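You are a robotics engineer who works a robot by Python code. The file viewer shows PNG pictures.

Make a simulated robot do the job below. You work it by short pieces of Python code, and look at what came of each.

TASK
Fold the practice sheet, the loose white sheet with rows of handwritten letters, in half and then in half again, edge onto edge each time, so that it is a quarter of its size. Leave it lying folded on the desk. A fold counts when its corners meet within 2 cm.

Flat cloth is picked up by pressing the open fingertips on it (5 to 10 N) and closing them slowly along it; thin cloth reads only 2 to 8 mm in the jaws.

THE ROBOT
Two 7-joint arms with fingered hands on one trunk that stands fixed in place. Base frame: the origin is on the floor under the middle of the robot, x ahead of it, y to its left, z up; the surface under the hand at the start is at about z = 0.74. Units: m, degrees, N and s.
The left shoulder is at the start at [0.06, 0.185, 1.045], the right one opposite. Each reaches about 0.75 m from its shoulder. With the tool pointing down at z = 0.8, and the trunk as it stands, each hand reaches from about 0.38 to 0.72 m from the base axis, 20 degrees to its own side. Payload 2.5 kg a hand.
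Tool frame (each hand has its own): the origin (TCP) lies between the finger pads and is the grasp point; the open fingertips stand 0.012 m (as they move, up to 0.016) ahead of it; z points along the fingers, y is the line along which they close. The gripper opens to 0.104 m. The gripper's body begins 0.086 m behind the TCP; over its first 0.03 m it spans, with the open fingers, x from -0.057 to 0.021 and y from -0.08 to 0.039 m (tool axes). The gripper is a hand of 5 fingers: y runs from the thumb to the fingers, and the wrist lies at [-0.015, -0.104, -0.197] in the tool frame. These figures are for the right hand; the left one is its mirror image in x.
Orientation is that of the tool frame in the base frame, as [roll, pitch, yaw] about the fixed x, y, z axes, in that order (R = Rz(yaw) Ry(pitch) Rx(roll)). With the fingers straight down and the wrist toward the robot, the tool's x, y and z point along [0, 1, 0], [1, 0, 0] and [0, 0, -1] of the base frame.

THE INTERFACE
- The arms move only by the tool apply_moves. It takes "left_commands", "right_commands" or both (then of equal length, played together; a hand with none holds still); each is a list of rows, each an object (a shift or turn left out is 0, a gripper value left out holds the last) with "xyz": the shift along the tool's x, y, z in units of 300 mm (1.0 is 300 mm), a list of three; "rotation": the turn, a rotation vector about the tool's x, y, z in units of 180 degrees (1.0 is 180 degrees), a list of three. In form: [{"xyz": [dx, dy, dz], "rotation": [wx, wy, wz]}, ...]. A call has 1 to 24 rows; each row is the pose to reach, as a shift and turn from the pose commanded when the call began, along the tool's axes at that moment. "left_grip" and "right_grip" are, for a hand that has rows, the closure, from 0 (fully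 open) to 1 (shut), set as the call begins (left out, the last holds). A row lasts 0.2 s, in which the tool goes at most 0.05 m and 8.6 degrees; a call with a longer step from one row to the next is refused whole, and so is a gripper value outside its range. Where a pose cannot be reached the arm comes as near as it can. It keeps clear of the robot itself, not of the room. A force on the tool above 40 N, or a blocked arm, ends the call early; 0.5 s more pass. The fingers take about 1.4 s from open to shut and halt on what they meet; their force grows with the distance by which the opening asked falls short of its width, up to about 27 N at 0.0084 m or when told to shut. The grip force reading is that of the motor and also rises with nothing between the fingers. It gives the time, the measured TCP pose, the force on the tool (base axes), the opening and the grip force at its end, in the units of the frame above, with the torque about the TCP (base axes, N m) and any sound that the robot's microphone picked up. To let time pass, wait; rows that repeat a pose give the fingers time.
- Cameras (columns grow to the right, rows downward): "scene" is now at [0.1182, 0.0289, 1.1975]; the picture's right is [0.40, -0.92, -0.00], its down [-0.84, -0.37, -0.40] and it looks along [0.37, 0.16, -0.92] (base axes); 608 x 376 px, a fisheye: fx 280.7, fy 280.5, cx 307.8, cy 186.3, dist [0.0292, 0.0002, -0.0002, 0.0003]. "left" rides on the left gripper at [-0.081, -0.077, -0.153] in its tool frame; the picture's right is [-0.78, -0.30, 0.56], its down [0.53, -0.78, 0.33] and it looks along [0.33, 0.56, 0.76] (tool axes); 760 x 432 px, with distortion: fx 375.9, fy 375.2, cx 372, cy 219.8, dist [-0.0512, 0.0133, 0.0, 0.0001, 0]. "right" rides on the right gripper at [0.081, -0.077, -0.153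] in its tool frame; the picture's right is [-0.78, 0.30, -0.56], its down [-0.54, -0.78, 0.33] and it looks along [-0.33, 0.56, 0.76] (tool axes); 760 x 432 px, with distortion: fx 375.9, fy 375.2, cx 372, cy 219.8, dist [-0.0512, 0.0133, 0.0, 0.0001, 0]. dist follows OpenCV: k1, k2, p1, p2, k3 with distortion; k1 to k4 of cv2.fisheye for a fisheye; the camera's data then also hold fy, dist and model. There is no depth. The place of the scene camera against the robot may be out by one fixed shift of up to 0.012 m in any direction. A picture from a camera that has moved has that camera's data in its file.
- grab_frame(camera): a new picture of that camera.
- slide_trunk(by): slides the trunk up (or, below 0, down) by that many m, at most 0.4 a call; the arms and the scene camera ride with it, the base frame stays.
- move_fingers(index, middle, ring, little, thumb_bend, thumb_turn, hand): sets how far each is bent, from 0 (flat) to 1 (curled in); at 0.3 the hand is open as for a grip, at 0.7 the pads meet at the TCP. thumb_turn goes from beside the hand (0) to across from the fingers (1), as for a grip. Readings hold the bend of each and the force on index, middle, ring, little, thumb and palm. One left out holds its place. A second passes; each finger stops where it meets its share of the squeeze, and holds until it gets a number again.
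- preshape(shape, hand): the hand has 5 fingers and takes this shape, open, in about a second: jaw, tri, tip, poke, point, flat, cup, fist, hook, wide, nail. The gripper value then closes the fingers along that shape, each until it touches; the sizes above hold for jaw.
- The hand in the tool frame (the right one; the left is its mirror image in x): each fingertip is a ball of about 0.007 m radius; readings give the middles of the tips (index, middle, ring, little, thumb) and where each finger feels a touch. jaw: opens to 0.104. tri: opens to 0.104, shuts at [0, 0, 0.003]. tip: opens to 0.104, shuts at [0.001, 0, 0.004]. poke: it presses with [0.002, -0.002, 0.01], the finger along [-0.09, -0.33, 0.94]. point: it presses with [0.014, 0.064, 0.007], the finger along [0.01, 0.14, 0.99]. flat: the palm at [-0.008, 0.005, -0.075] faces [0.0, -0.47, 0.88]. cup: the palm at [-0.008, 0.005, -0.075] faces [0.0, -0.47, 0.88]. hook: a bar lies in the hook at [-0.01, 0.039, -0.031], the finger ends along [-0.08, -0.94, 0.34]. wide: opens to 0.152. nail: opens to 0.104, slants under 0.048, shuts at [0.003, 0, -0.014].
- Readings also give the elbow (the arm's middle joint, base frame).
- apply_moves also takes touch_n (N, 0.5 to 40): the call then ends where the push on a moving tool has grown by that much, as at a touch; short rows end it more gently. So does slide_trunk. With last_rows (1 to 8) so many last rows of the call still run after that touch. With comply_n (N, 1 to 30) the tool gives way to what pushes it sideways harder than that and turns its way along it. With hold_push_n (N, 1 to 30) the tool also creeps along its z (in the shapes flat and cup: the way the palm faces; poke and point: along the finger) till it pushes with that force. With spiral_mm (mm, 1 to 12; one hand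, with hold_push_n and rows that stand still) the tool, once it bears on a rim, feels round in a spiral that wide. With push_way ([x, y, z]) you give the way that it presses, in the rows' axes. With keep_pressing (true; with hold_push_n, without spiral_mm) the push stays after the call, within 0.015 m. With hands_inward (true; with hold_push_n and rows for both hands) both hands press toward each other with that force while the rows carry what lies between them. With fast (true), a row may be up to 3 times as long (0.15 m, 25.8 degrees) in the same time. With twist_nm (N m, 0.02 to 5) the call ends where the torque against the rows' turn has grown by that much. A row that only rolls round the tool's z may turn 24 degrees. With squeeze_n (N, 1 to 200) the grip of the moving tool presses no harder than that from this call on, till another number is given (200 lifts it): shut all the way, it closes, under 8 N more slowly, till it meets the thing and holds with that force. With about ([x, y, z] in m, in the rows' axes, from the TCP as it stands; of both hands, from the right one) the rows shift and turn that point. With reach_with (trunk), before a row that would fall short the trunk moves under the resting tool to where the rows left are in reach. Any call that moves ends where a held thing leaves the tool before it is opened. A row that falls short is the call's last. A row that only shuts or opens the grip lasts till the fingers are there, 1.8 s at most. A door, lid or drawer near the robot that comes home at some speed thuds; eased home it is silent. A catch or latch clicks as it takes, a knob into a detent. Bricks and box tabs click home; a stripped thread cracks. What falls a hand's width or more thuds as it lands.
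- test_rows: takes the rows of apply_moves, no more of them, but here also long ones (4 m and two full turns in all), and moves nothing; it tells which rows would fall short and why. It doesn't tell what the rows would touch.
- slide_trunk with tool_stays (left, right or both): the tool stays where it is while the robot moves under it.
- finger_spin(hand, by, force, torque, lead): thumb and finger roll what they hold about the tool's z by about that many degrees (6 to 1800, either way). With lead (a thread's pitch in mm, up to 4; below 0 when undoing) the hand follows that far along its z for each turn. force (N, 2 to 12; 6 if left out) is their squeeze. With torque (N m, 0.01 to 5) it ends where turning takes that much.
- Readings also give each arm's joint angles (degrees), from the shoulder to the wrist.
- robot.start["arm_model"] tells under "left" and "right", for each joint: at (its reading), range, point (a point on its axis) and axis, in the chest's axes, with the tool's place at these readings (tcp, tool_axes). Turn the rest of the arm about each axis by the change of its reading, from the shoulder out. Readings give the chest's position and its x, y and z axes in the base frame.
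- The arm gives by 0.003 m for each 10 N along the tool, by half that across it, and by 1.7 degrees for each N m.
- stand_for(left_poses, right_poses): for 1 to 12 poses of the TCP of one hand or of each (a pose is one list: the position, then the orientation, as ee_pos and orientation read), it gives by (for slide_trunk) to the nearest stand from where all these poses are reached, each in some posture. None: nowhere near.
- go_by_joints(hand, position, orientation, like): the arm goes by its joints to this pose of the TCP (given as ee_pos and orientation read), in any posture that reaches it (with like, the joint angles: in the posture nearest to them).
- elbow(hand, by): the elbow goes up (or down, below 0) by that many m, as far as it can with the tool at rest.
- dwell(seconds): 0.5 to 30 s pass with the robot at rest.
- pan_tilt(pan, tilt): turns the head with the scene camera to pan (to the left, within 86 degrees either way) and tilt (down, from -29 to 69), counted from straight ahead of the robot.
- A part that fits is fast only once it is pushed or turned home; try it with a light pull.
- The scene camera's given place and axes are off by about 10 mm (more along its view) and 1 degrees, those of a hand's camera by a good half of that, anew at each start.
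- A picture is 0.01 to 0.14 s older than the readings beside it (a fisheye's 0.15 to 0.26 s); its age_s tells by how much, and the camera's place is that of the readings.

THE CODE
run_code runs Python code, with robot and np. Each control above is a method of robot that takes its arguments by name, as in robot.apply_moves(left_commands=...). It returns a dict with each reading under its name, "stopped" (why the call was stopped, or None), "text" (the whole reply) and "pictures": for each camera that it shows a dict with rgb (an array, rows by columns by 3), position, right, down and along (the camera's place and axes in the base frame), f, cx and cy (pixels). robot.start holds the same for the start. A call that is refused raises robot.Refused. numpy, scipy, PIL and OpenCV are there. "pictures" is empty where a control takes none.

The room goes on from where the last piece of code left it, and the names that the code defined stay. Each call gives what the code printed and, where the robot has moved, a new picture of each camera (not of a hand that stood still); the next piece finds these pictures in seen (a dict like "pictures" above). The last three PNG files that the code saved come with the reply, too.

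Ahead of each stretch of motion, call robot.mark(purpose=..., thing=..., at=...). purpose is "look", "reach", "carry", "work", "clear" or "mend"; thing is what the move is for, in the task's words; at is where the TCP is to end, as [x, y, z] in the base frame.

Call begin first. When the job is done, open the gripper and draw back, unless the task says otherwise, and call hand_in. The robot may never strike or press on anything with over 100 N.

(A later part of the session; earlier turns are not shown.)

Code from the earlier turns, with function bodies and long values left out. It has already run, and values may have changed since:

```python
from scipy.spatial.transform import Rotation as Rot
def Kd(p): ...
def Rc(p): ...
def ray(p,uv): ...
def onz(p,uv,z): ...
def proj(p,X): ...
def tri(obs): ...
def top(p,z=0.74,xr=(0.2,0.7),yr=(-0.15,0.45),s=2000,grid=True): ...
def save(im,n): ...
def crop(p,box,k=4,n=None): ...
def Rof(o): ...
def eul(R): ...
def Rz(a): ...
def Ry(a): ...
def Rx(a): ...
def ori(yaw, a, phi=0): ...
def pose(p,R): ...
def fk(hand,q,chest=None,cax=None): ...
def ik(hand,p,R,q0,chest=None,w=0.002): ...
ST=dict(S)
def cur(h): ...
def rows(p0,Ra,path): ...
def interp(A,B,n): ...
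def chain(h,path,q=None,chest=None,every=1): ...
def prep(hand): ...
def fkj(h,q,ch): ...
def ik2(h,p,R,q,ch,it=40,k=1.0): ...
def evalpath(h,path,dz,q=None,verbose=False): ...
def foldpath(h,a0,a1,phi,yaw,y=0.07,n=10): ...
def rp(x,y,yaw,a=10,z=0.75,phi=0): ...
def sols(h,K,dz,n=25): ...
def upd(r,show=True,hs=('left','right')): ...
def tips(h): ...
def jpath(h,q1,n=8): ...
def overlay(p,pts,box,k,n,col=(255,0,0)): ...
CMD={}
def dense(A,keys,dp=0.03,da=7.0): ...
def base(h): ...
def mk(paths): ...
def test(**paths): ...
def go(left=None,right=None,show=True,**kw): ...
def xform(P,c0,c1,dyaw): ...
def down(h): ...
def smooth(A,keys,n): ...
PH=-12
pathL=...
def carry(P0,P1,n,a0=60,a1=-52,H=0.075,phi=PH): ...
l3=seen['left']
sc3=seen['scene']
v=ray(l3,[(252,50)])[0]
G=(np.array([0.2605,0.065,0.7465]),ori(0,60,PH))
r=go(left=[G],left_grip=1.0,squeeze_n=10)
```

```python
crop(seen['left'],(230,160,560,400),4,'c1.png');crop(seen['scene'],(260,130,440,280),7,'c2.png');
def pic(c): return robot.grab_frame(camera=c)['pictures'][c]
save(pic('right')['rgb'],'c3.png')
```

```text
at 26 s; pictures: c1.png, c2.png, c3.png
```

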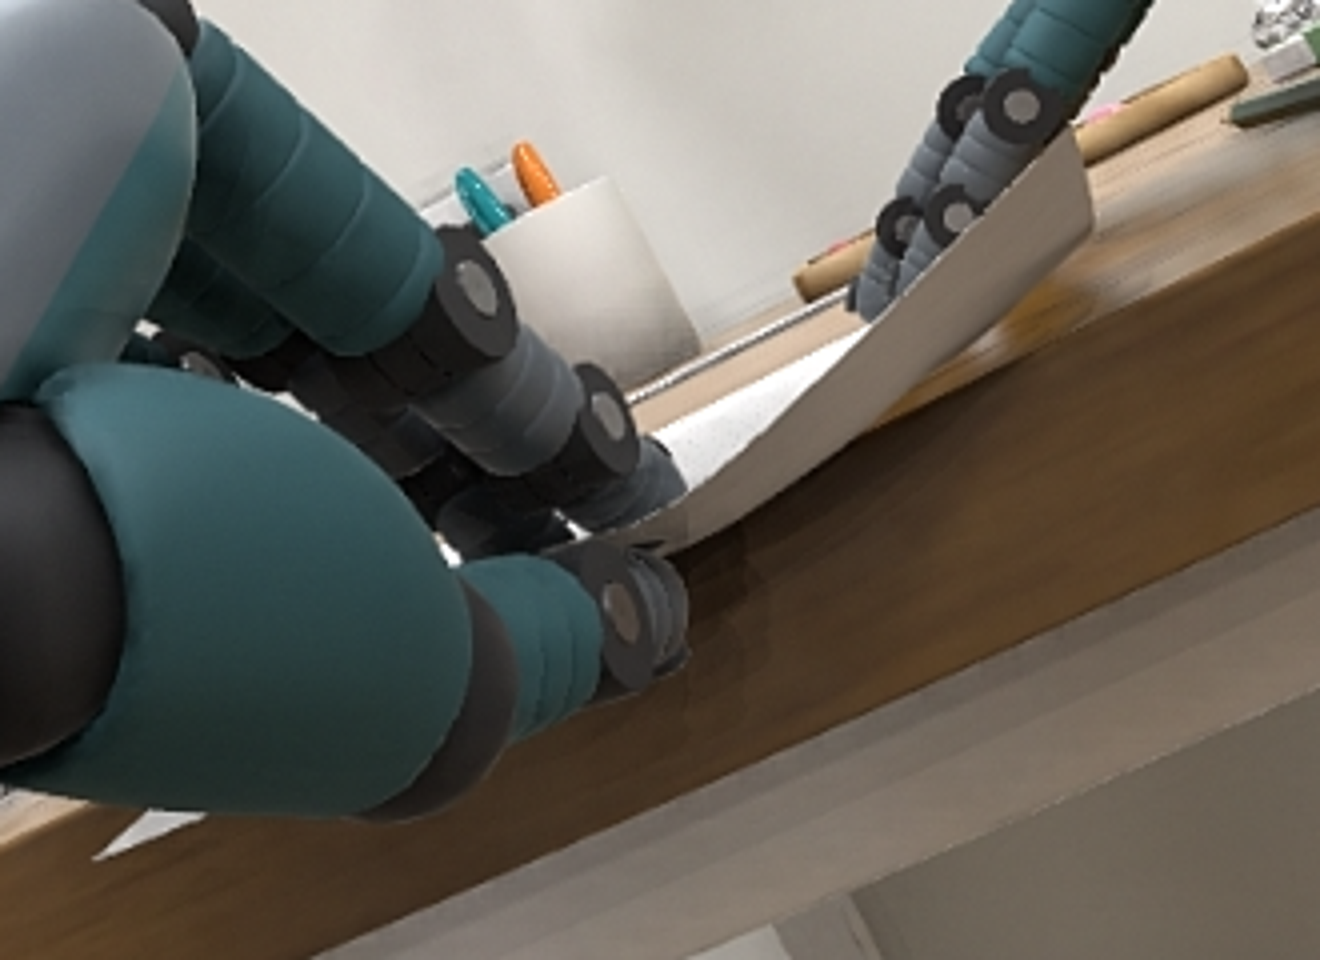

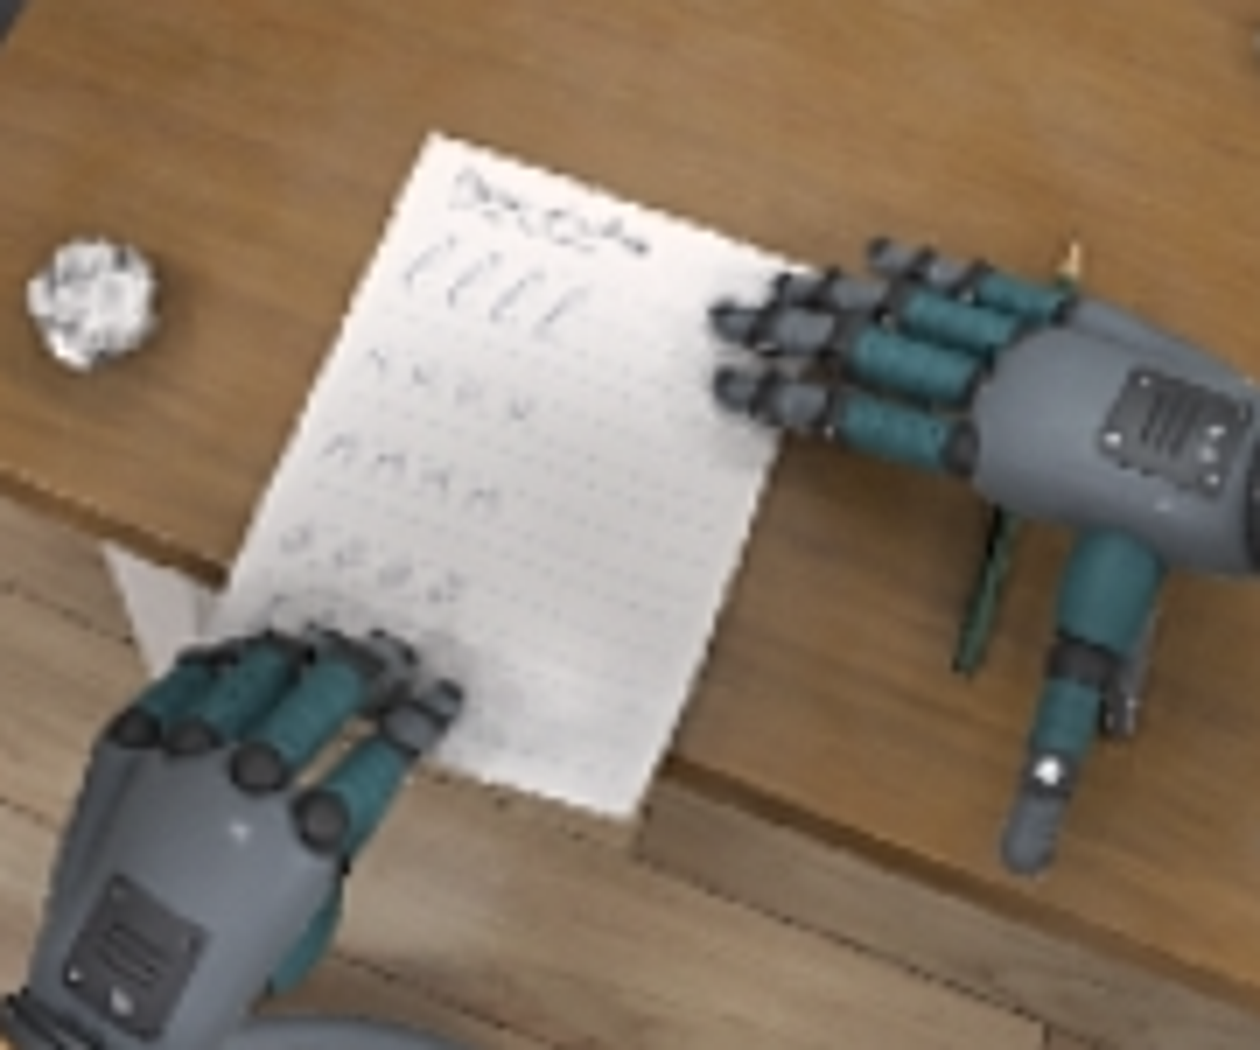

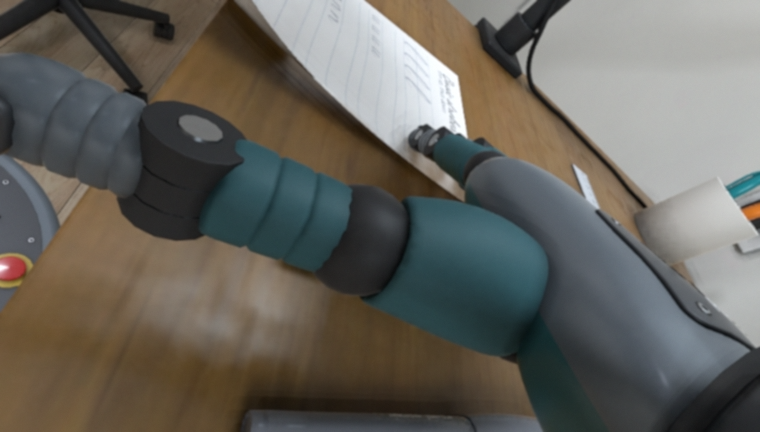

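```python
PIN=np.array([0,-0.0035,0.0044])
def oriL(a,roll=6.5,phi=PH,yaw=0):
    d=Rz(yaw)@np.array([np.sin(np.radians(a)),0,-np.cos(np.radians(a))])
    return Rot.from_rotvec(d*np.radians(roll)).as_matrix()@ori(yaw,a,phi)
def lp(x,h,a,y=0.0645,**k):
    R=oriL(a,**k);return (np.array([x,y,0.74+h])-R@PIN,R)
print(base('left')[0]+base('left')[1]@PIN)
keys=[lp(0.272,0.030,50),lp(0.288,0.056,30),lp(0.316,0.075,5),lp(0.35,0.079,-20),lp(0.385,0.068,-40)]
p1=smooth(base('left'),keys,22)
test(left=p1[1::2]+dense(p1[-1],[lp(0.41,0.05,-50),lp(0.428,0.032,-54),lp(0.437,0.014,-54)]))
robot.mark(purpose='work',thing='practice sheet, first fold',at=[float(v) for v in lp(0.437,0.014,-54)[0]])
r=go(left=p1)
save(pic('right')['rgb'],'c3.png')
```

```text
[0.2625 0.0641 0.7413]
left hand would fall short: row 15 (row 15: the arm is stretched; short by 0.005 m and 0.0 degrees; the last pose is in reach with the trunk moved by -0.15 m; with reach_with the robot looks for a place from which the rows are in reach)
left fingertips at the last pose, as now bent (base frame): [[0.441, 0.058, 0.754], [0.44, 0.075, 0.747], [0.439, 0.092, 0.747], [0.449, 0.109, 0.75], [0.436, 0.068, 0.757]]
stopped: None t 30.3 chest [0.0037, -0.001, 1.1692]
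left [0.3915, 0.065, 0.8086] [-138.8, 13.5, 93.0] F [-0.3, -0.2, 0.1] w 0.0003 g 10.4 ff [0.0, 0.1, 0.0, 0.0, 0.0, 0.1] q [33.8, 18.3, -34.1, 87.2, 46.9, -101.1, 38.3]
at 30 s; pictures: scene, left, c3.png
```

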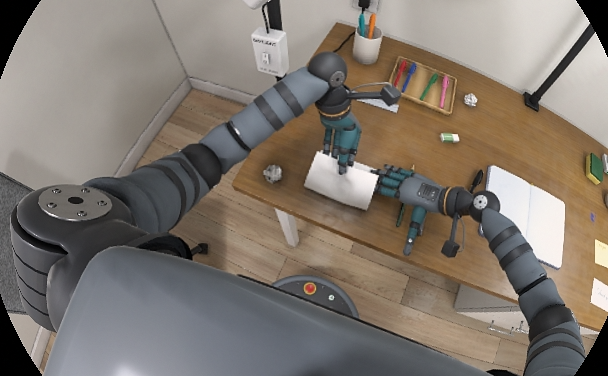

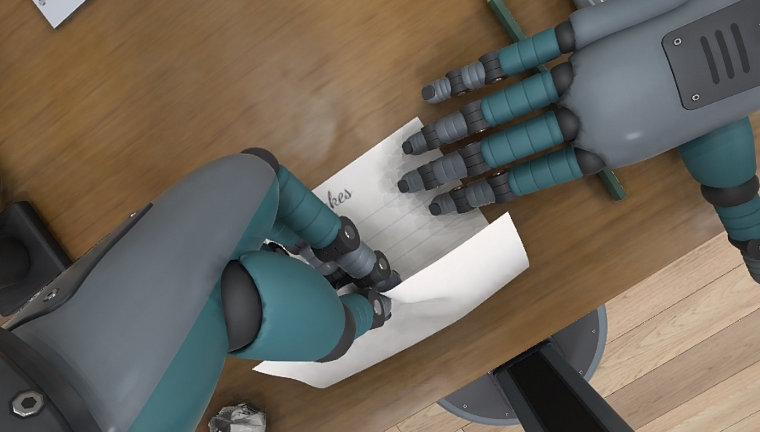

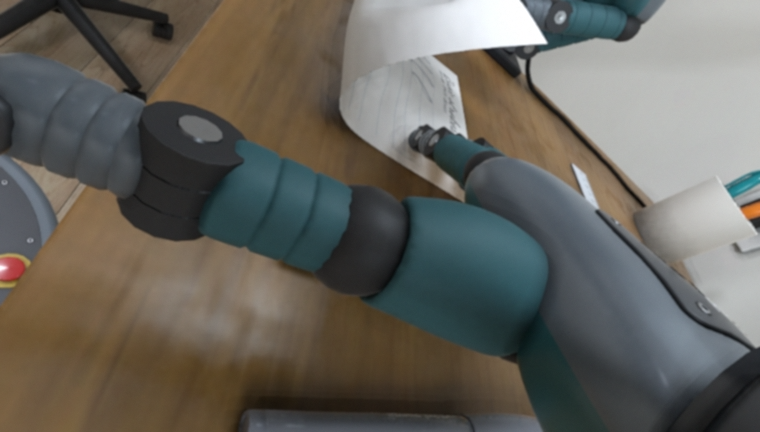

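```python
l4=seen['left'];r4=pic('right');sc4=seen['scene']
crop(l4,(230,90,560,400),4,'c1.png');crop(sc4,(270,120,430,240),8,'c2.png');crop(r4,(320,0,620,210),4,'c3.png')
print('top R corner',tri([(l4,(507.5,211.5)),(r4,(547,42.5))]))
print('FR bottom',onz(l4,[(418,116.5)],0.74))
print(tips('left'))
```

```text
top R corner (array([ 0.3927, -0.008 ,  0.8267]), [array([ 0. , -1.9]), array([-1. , -1.7])])
FR bottom [[ 0.453  -0.0094  0.74  ]]
[[0.3902 0.0571 0.8067]
 [0.3918 0.0753 0.7996]
 [0.3885 0.092  0.8017]
 [0.3979 0.1093 0.8062]
 [0.3855 0.0681 0.8088]]
at 30 s; pictures: c1.png, c2.png, c3.png
```

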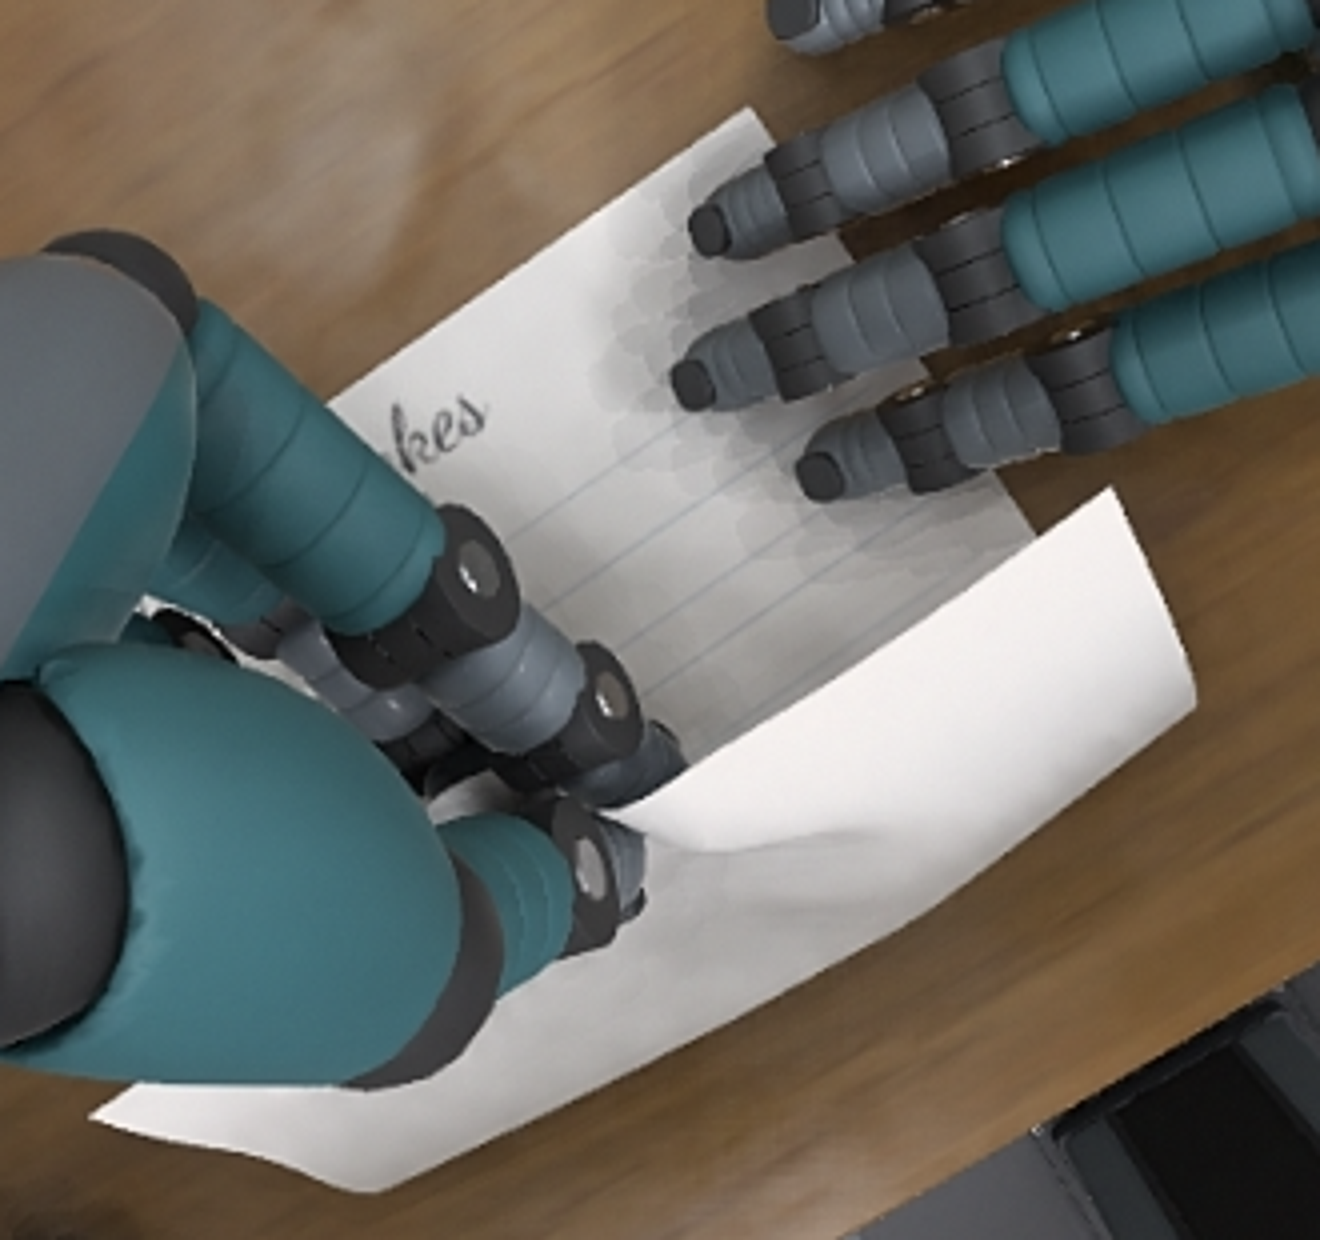

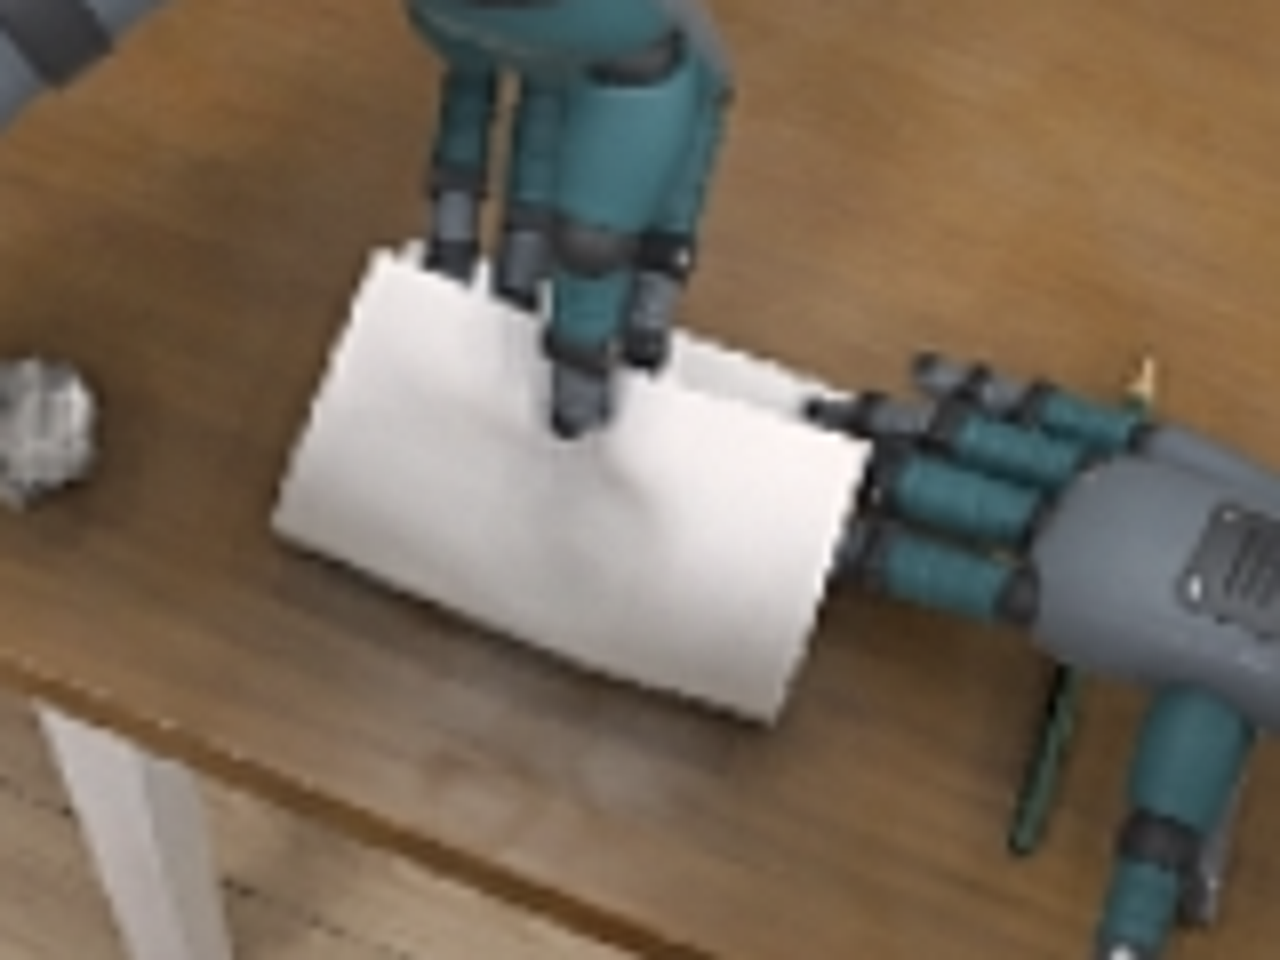

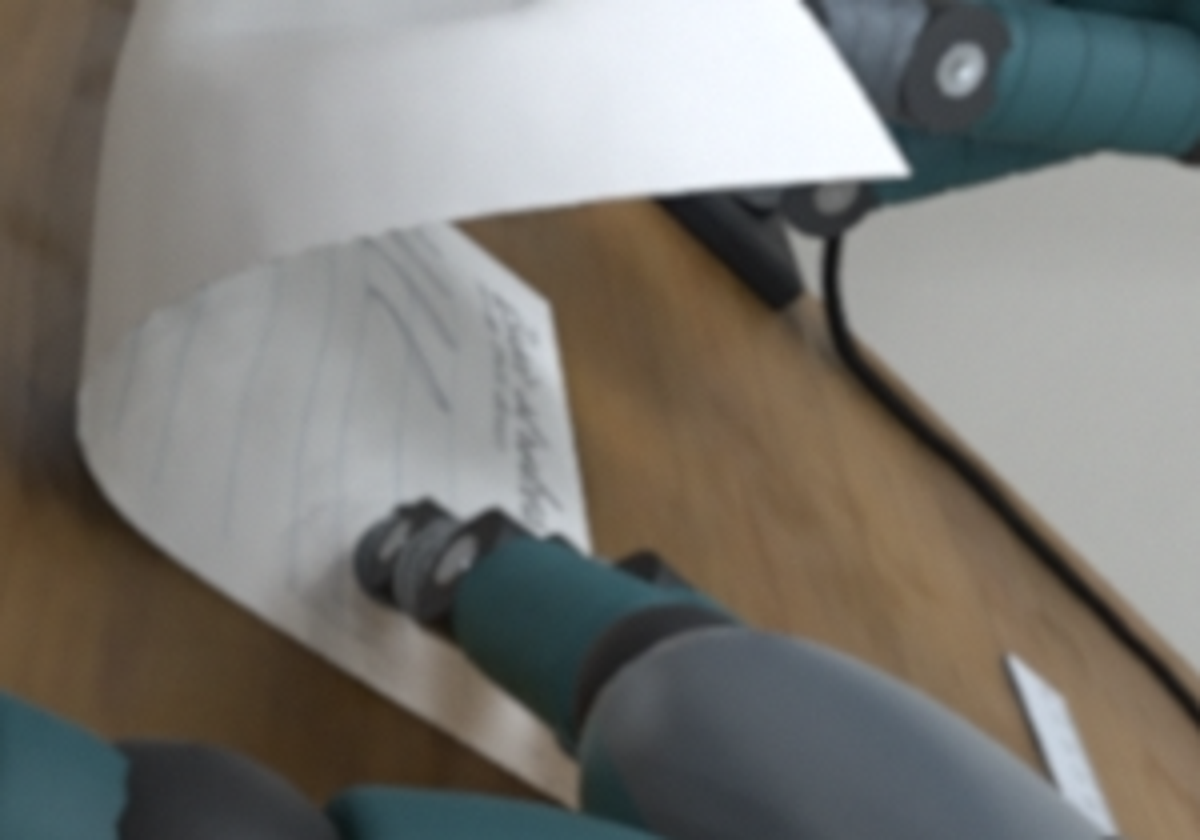

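```python
print('top L corner',tri([(l4,(252,369)),(sc4,(317,151))]), ST['left_fingertips'])
p2=smooth(base('left'),[lp(0.412,0.052,-46),lp(0.429,0.034,-48),lp(0.435,0.022,-48)],9)
E=lp(0.436,0.008,-48)
t=robot.test_rows(**mk({'left':p2+[E]}));print(t['text'])
if 'every row' in t['text']:
    r=go(left=p2,squeeze_n=6)
    r=go(left=dense(base('left'),[E],dp=0.002),touch_n=2.5)
    print(tips('left'))
    save(pic('right')['rgb'],'c3.png')
```

```text
top L corner (array([0.3931, 0.1276, 0.831 ]), [array([-2. ,  0.5]), array([0.3, 0.4])]) [[-0.0072, 0.0011, 0.0039], [0.0121, 0.0048, 0.0042], [0.028, -0.0009, 0.0013], [0.0433, 0.0014, -0.0117], [0.0033, -0.005, 0.0031]]
every row is in reach
left fingertips at the last pose, as now bent (base frame): [[0.44, 0.057, 0.747], [0.441, 0.075, 0.739], [0.439, 0.091, 0.742], [0.448, 0.109, 0.746], [0.436, 0.068, 0.749]]
stopped: None t 32.4 chest [0.0045, -0.0008, 1.1697]
left [0.4412, 0.0654, 0.7611] [-130.9, 12.9, 94.6] F [-1.6, 0.7, 0.6] w 0.0003 g 5.9 ff [0.0, 0.1, 0.0, 0.1, 0.0, 0.0] q [48.9, 7.7, -38.7, 44.2, 49.4, -90.3, 22.1]
stopped: stopped in row 2 (left hand): the force on the tool changed by as much as was asked; the commanded pose now lies on the row's line, as far along as the tool got t 33.4 chest [0.0048, -0.0007, 1.1696]
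left [0.4427, 0.0662, 0.761] [-130.8, 12.8, 94.5] F [-0.8, 0.8, 2.1] w 0.0003 g 5.5 ff [0.1, 0.8, 0.0, 0.0, 0.1, 0.0] q [49.0, 7.5, -38.7, 43.8, 49.3, -90.2, 22.0]
[[0.4411 0.0583 0.7593]
 [0.4413 0.0751 0.7514]
 [0.439  0.0933 0.7546]
 [0.449  0.1105 0.7578]
 [0.4368 0.0694 0.762 ]]
at 33 s; pictures: scene, left, c3.png
```

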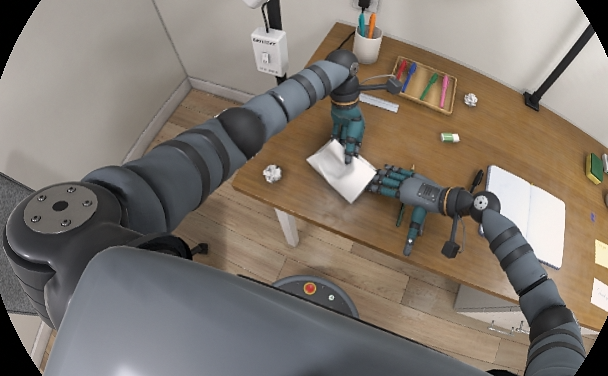

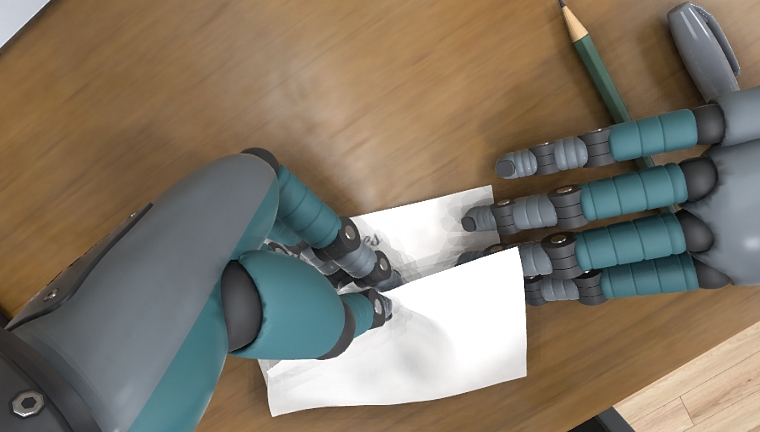

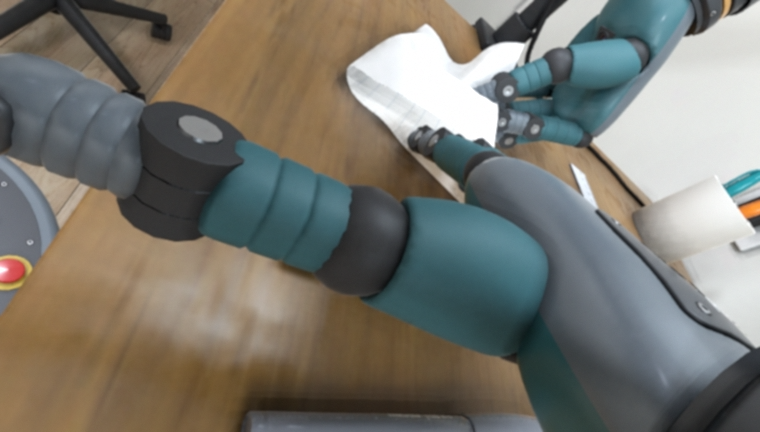

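```python
l5=seen['left'];r5=pic('right');sc5=seen['scene']
crop(l5,(230,140,600,432),4,'c1.png');crop(sc5,(270,100,430,220),8,'c2.png');crop(r5,(320,0,620,210),4,'c3.png')
print(ST['right_wrist_force'],ST['right_ee_pos'],tips('right'),ST['right_finger forces'])
print('FR bottom',onz(l5,[(491,185.5),(358,216)],0.74))
```

```text
[0.6, -0.3, 0.6] [0.3952, -0.078, 0.7129] [[ 0.4004  0.0105  0.7476]
 [ 0.4229  0.018   0.7471]
 [ 0.4417  0.0026  0.746 ]
 [ 0.4593 -0.0204  0.7598]
 [ 0.2794 -0.1162  0.7923]] [0.0, 0.0, 0.0, 0.0, 0.2, 0.1]
FR bottom [[ 0.4483 -0.0152  0.74  ]
 [ 0.4734  0.052   0.74  ]]
at 33 s; pictures: c1.png, c2.png, c3.png
```

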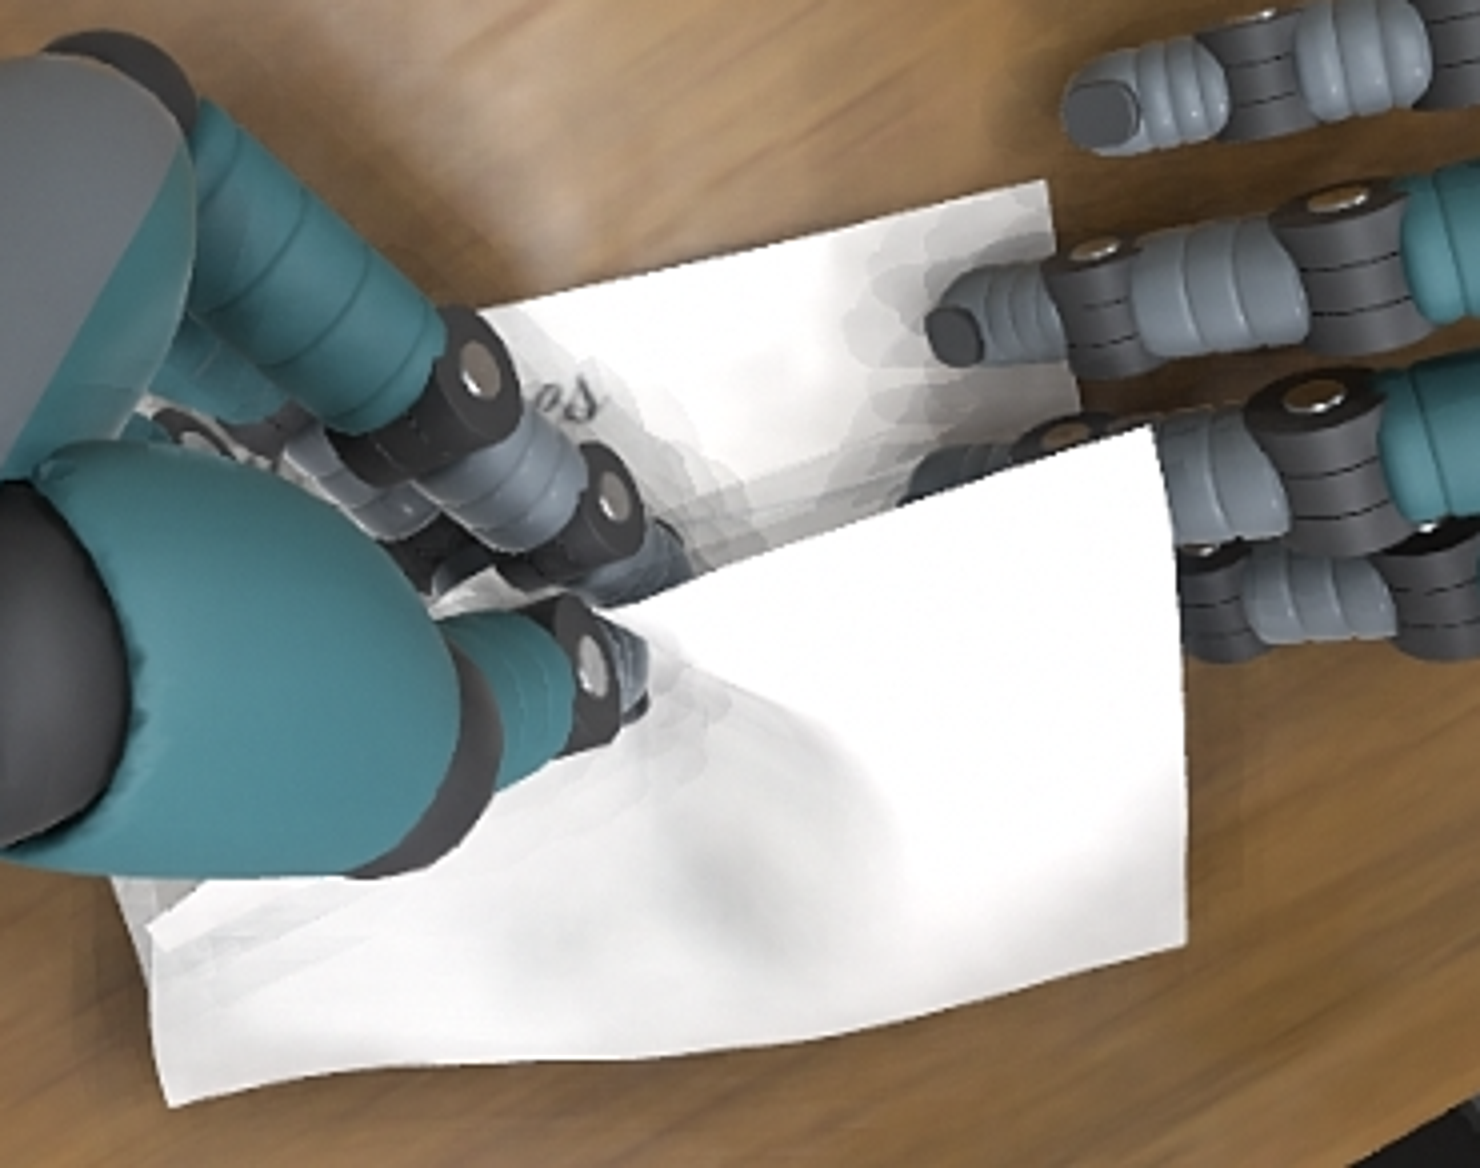

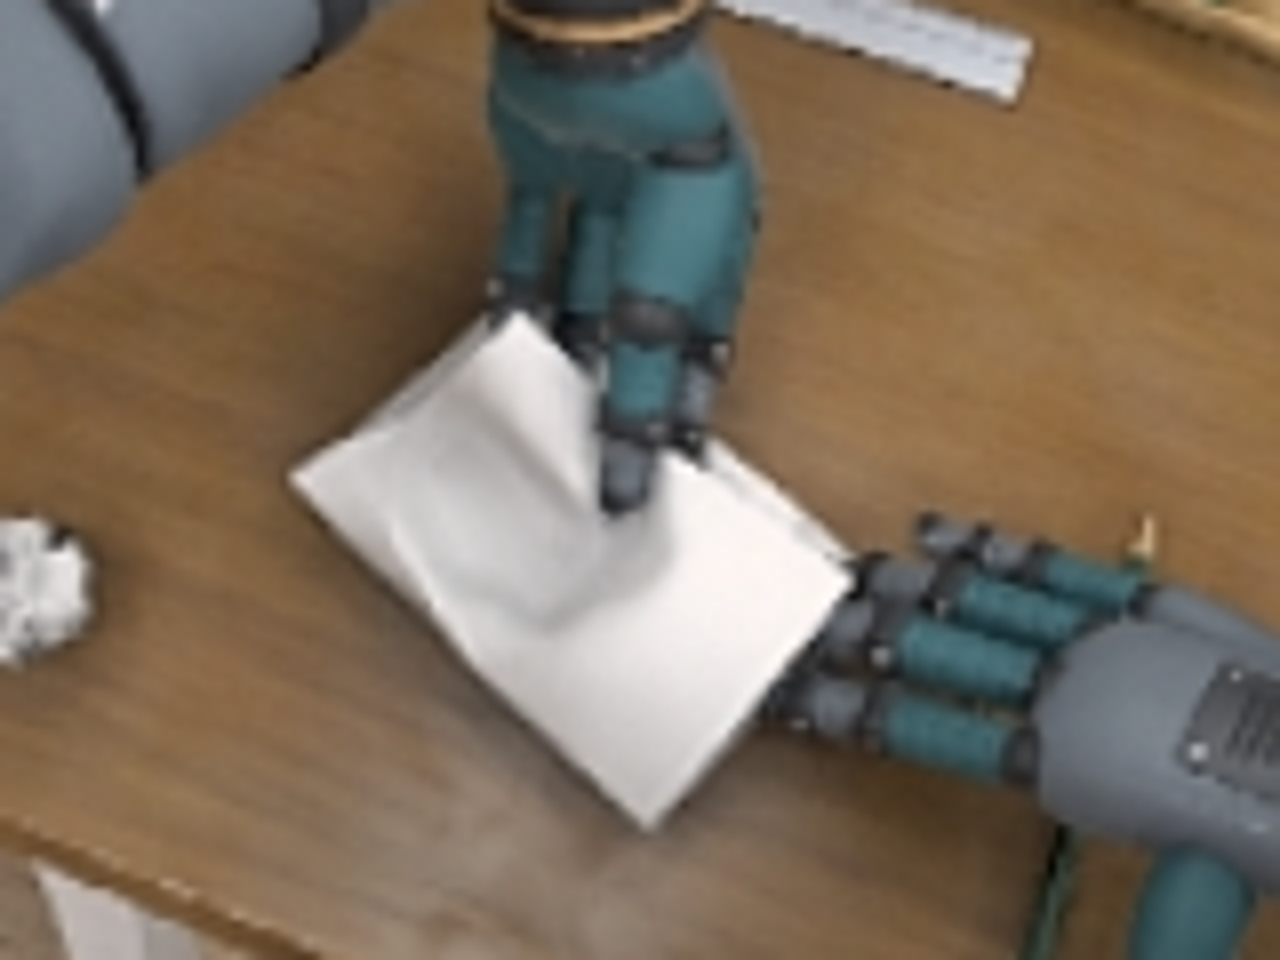

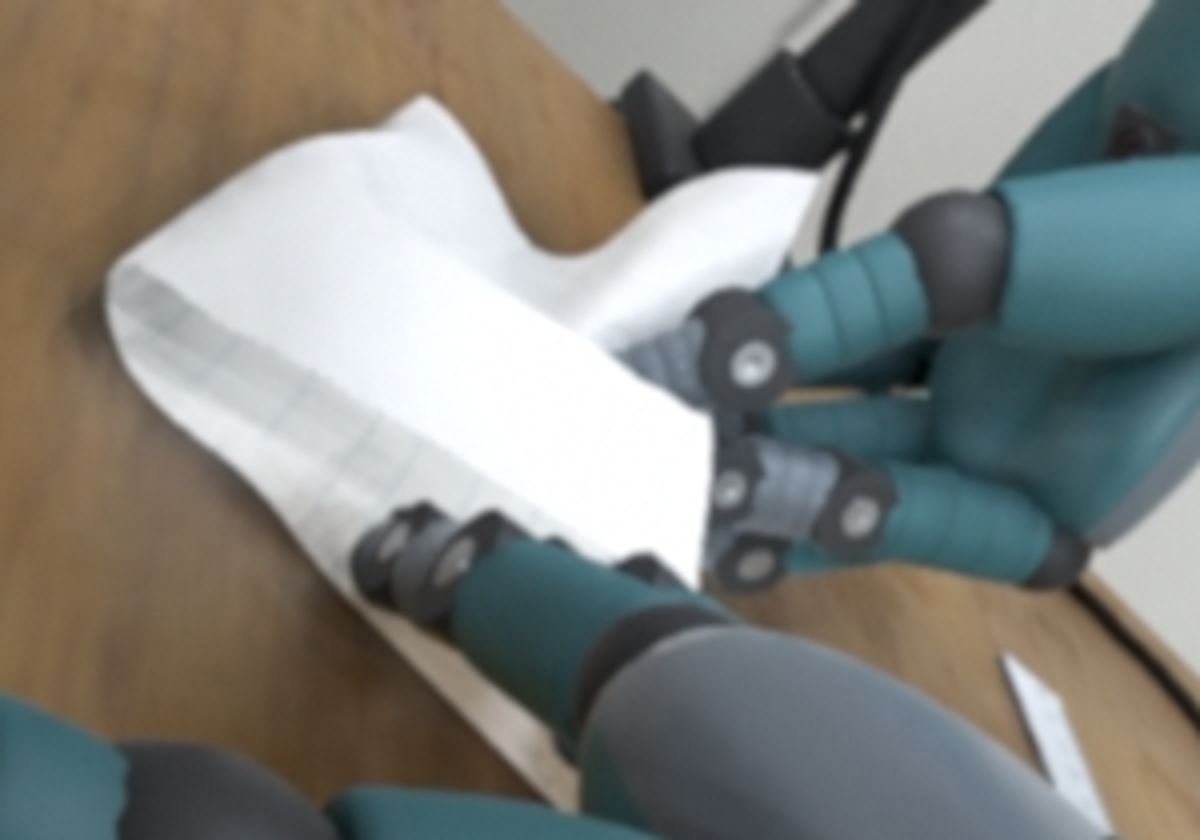

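```python
print('topR',tri([(l5,(517.3,246.5)),(sc5,(376.2,171.8))]))
print('topL',tri([(r5,(525,43.7)),(sc5,(334.5,138.3))]))
print('loopR',tri([(l5,(526.5,376)),(r5,(347,73)),(sc5,(350.6,203))]))
print('loopL',tri([(l5,(272,416)),(r5,(426,24)),(sc5,(305.8,159.3))]))
print('bottom left edge',onz(l5,[(257.5,360),(266.5,385)],0.741))
print(r['text'])
save(top(l5,0.741,(0.3,0.55),(-0.08,0.2),4000),'t1.png')
```

```text
topR (array([ 0.4291, -0.0025,  0.7759]), [array([-3. ,  2.1]), array([0.7, 0.1])])
topL (array([0.4568, 0.1119, 0.7993]), [array([0.4, 0.2]), array([-0.1,  0.1])])
loopR (array([0.345 , 0.024 , 0.7489]), [array([-4.8, -4.1]), array([ 3.9, -5.5]), array([0.7, 1.6])])
loopL (array([0.4057, 0.1588, 0.7504]), [array([-1.8, -1.8]), array([ 0.8, -1.5]), array([0.2, 0.7])])
bottom left edge [[0.4347 0.1484 0.741 ]
 [0.4182 0.1546 0.741 ]]
clock: 33.4
left_ee_pos: [0.4427, 0.0662, 0.761]
left_orientation: [-130.8, 12.8, 94.5]
left_wrist_force: [-0.8, 0.8, 2.1]
left_wrist_torque: [0.01, -0.04, -0.01]
left_width: 0.0003
left_grip_force: 5.5
left_shape: jaw
left_bend: [0.7, 0.7, 0.72, 0.72, 0.7, 1.0]
left_finger forces: [0.1, 0.8, 0.0, 0.0, 0.1, 0.0]
left_fingertips: [[-0.0072, 0.0011, 0.0039], [0.0109, 0.0051, 0.0053], [0.028, -0.0009, 0.0013], [0.0433, 0.0014, -0.0117], [0.0033, -0.005, 0.0031]]
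left_touch: [-, [0.0124, 0.0254, 0.0001], -, -, -]
left_joint angles: [49.0, 7.5, -38.7, 43.8, 49.3, -90.2, 22.0]
left_elbow: [0.2751, 0.2068, 1.0027]
right_ee_pos: [0.3952, -0.078, 0.7129]
right_orientation: [170.2, 0.0, 170.0]
right_wrist_force: [0.6, -0.3, 0.6]
right_wrist_torque: [0.05, 0.0, -0.03]
right_width: 0.1648
right_grip_force: 0.0
right_shape: fingers
right_bend: [0.04, 0.02, 0.05, 0.0, 0.08, 0.0]
right_finger forces: [0.0, 0.0, 0.0, 0.0, 0.2, 0.1]
right_fingertips: [[0.0103, 0.0927, -0.0192], [-0.0106, 0.1037, -0.0168], [-0.0318, 0.0918, -0.0177], [-0.0531, 0.0749, -0.0347], [0.1074, -0.0434, -0.0881]]
right_joint angles: [31.6, 39.4, -61.3, 80.5, -83.8, 43.4, 109.4]
right_elbow: [0.1833, -0.3427, 0.987]
left joints allow a turn about the tool's z of: [30.0, -40.0]
trunk travel left (down, up): [-0.724, 0.126]
chest position: [0.0048, -0.0007, 1.1696]
chest axes: [[1.0, 0.0, -0.0038], [0.0, 1.0, 0.0005], [0.0038, -0.0005, 1.0]]
head pan, tilt: [23.6, 66.3]
stopped in row 2 (left hand): the force on the tool changed by as much as was asked; the commanded pose now lies on the row's line, as far along as the tool got
at 33 s; pictures: t1.png
```

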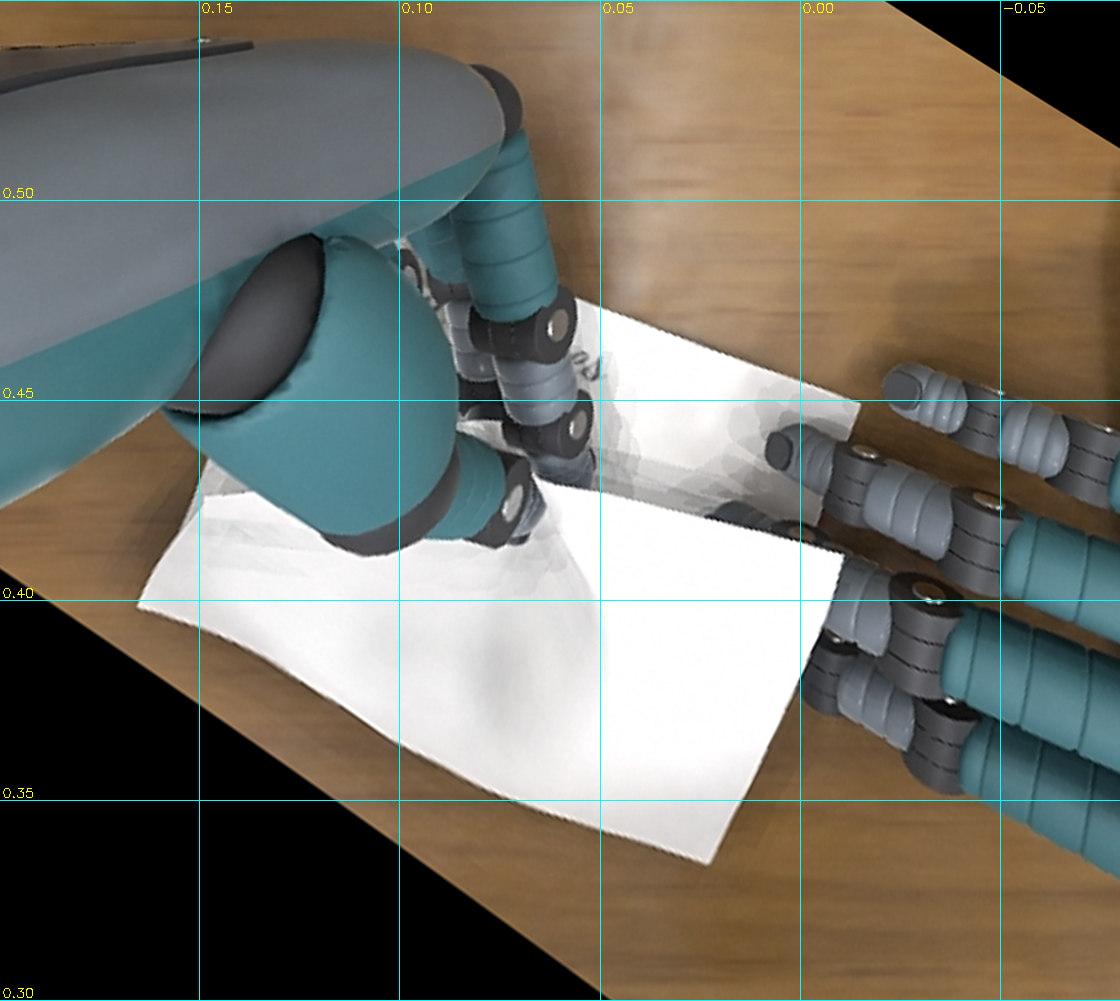

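```python
CMD['right']=None;CMD['left']=None
def about(P,c,rotvec_deg):
    Q=Rot.from_rotvec(np.radians(rotvec_deg)).as_matrix(); return (c+Q@(P[0]-c),Q@P[1])
A=base('right');f=np.array([np.cos(np.radians(80)),np.sin(np.radians(80)),0])
B=about(A,tips('right')[1],-2.2*f)
yaw=-20.5;U=Rz(yaw)[:,0];V=Rz(yaw)[:,1];FR=np.array([0.448,-0.015,0.74])
def lq(u,v,h,a,yaw=yaw,FR=FR,**k):
    c=FR+Rz(yaw)@np.array([u,v,0]);return lp(c[0],h,a,y=c[1],yaw=yaw,**k)
mid=lp(0.445,0.027,-45,y=0.064,yaw=-10)
p3=smooth(base('left'),[mid,lq(-0.018,0.074,0.024,-42)],10)
t=robot.test_rows(**mk({'left':p3+[lq(-0.016,0.074,0.017,-42)]}));print(t['text'])
if 'every row' in t['text']:
    robot.mark(purpose='mend',thing='practice sheet, lining up the first fold',at=[float(v) for v in p3[-1][0]])
    r=go(right=[B]*7,hold_push_n=12,push_way=down('right'),keep_pressing=True)
    print(tips('right'),ST['right_fingertips'])
    r=go(left=p3)
    print(ST['right_wrist_force'])
    print(tips('left'))
    save(pic('right')['rgb'],'c3.png')
```

```text
every row is in reach
left fingertips at the last pose, as now bent (base frame): [[0.458, 0.051, 0.757], [0.465, 0.066, 0.75], [0.47, 0.083, 0.752], [0.484, 0.097, 0.757], [0.458, 0.062, 0.759]]
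stopped: None t 35.1 chest [0.0024, -0.0016, 1.1691]
right [0.3987, -0.0763, 0.7065] [168.2, 2.8, 170.0] F [-1.2, -3.1, 9.3] w 0.1658 g 0.0 ff [0.1, 0.2, 0.1, 0.0, 0.1, 0.0] q [29.5, 38.5, -59.7, 78.6, -81.5, 41.4, 103.0]
[[ 0.4018  0.013   0.7466]
 [ 0.4234  0.0195  0.7474]
 [ 0.4428  0.0053  0.7467]
 [ 0.4601 -0.0199  0.7583]
 [ 0.2788 -0.1166  0.7785]] [[0.0105, 0.0949, -0.0217], [-0.0097, 0.1048, -0.0195], [-0.0312, 0.0941, -0.0199], [-0.0531, 0.0749, -0.0347], [0.1074, -0.0434, -0.0881]]
stopped: None t 37.7 chest [0.0025, -0.0018, 1.1691]
left [0.4615, 0.0574, 0.7658] [-136.6, 13.3, 73.4] F [-0.2, 0.4, 0.1] w 0.0003 g 3.3 ff [0.1, 0.1, 0.1, 0.1, 0.1, 0.1] q [57.9, -0.6, -42.2, 26.3, 48.7, -84.9, -1.2]
[-1.8, -2.5, 10.5]
[[0.4581 0.0514 0.7636]
 [0.4644 0.0671 0.7562]
 [0.4678 0.0839 0.759 ]
 [0.4827 0.0969 0.7632]
 [0.458  0.0641 0.7665]]
at 38 s; pictures: scene, right, left, c3.png
```

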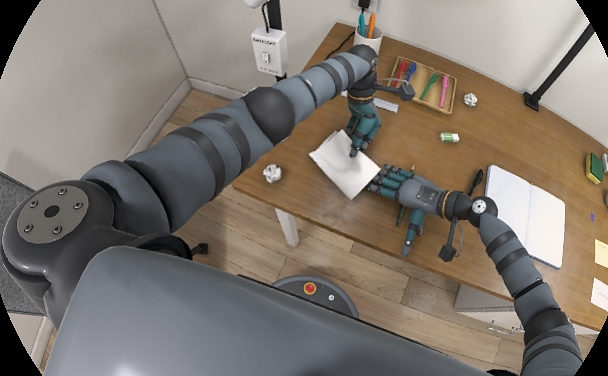

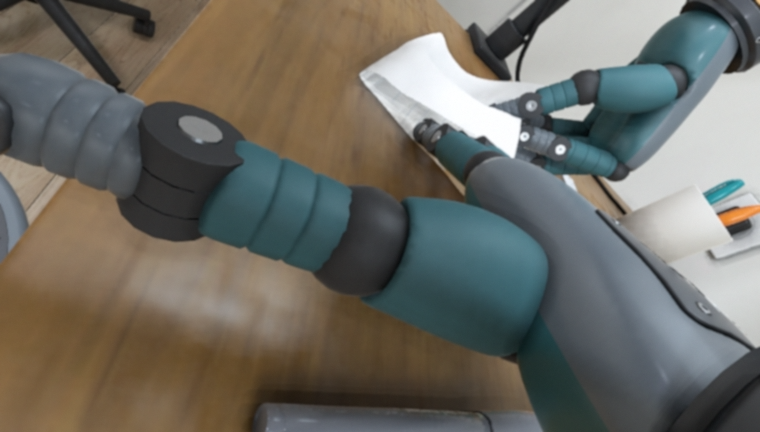

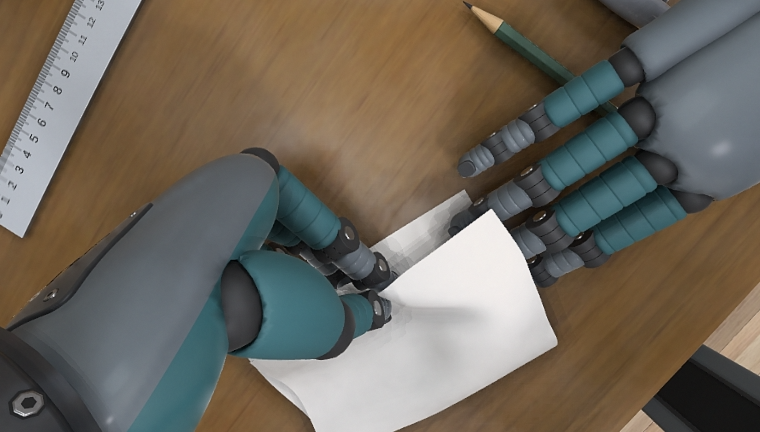

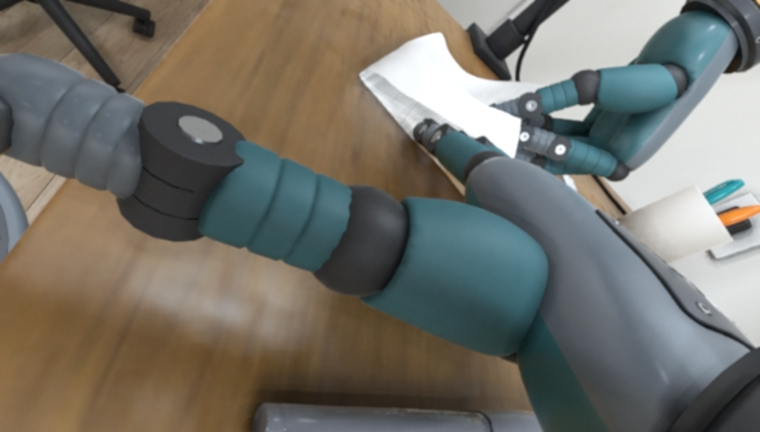

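```python
l6=seen['left'];r6=pic('right');sc6=seen['scene']
crop(l6,(230,140,600,432),4,'c1.png');crop(sc6,(280,100,420,210),9,'c2.png');crop(r6,(320,0,620,210),4,'c3.png')
print('FR bottom',onz(l6,[(465.5,189.5),(371,248)],0.74))
```

```text
FR bottom [[ 0.4497 -0.0118  0.74  ]
 [ 0.4714  0.045   0.74  ]]
at 38 s; pictures: c1.png, c2.png, c3.png
```

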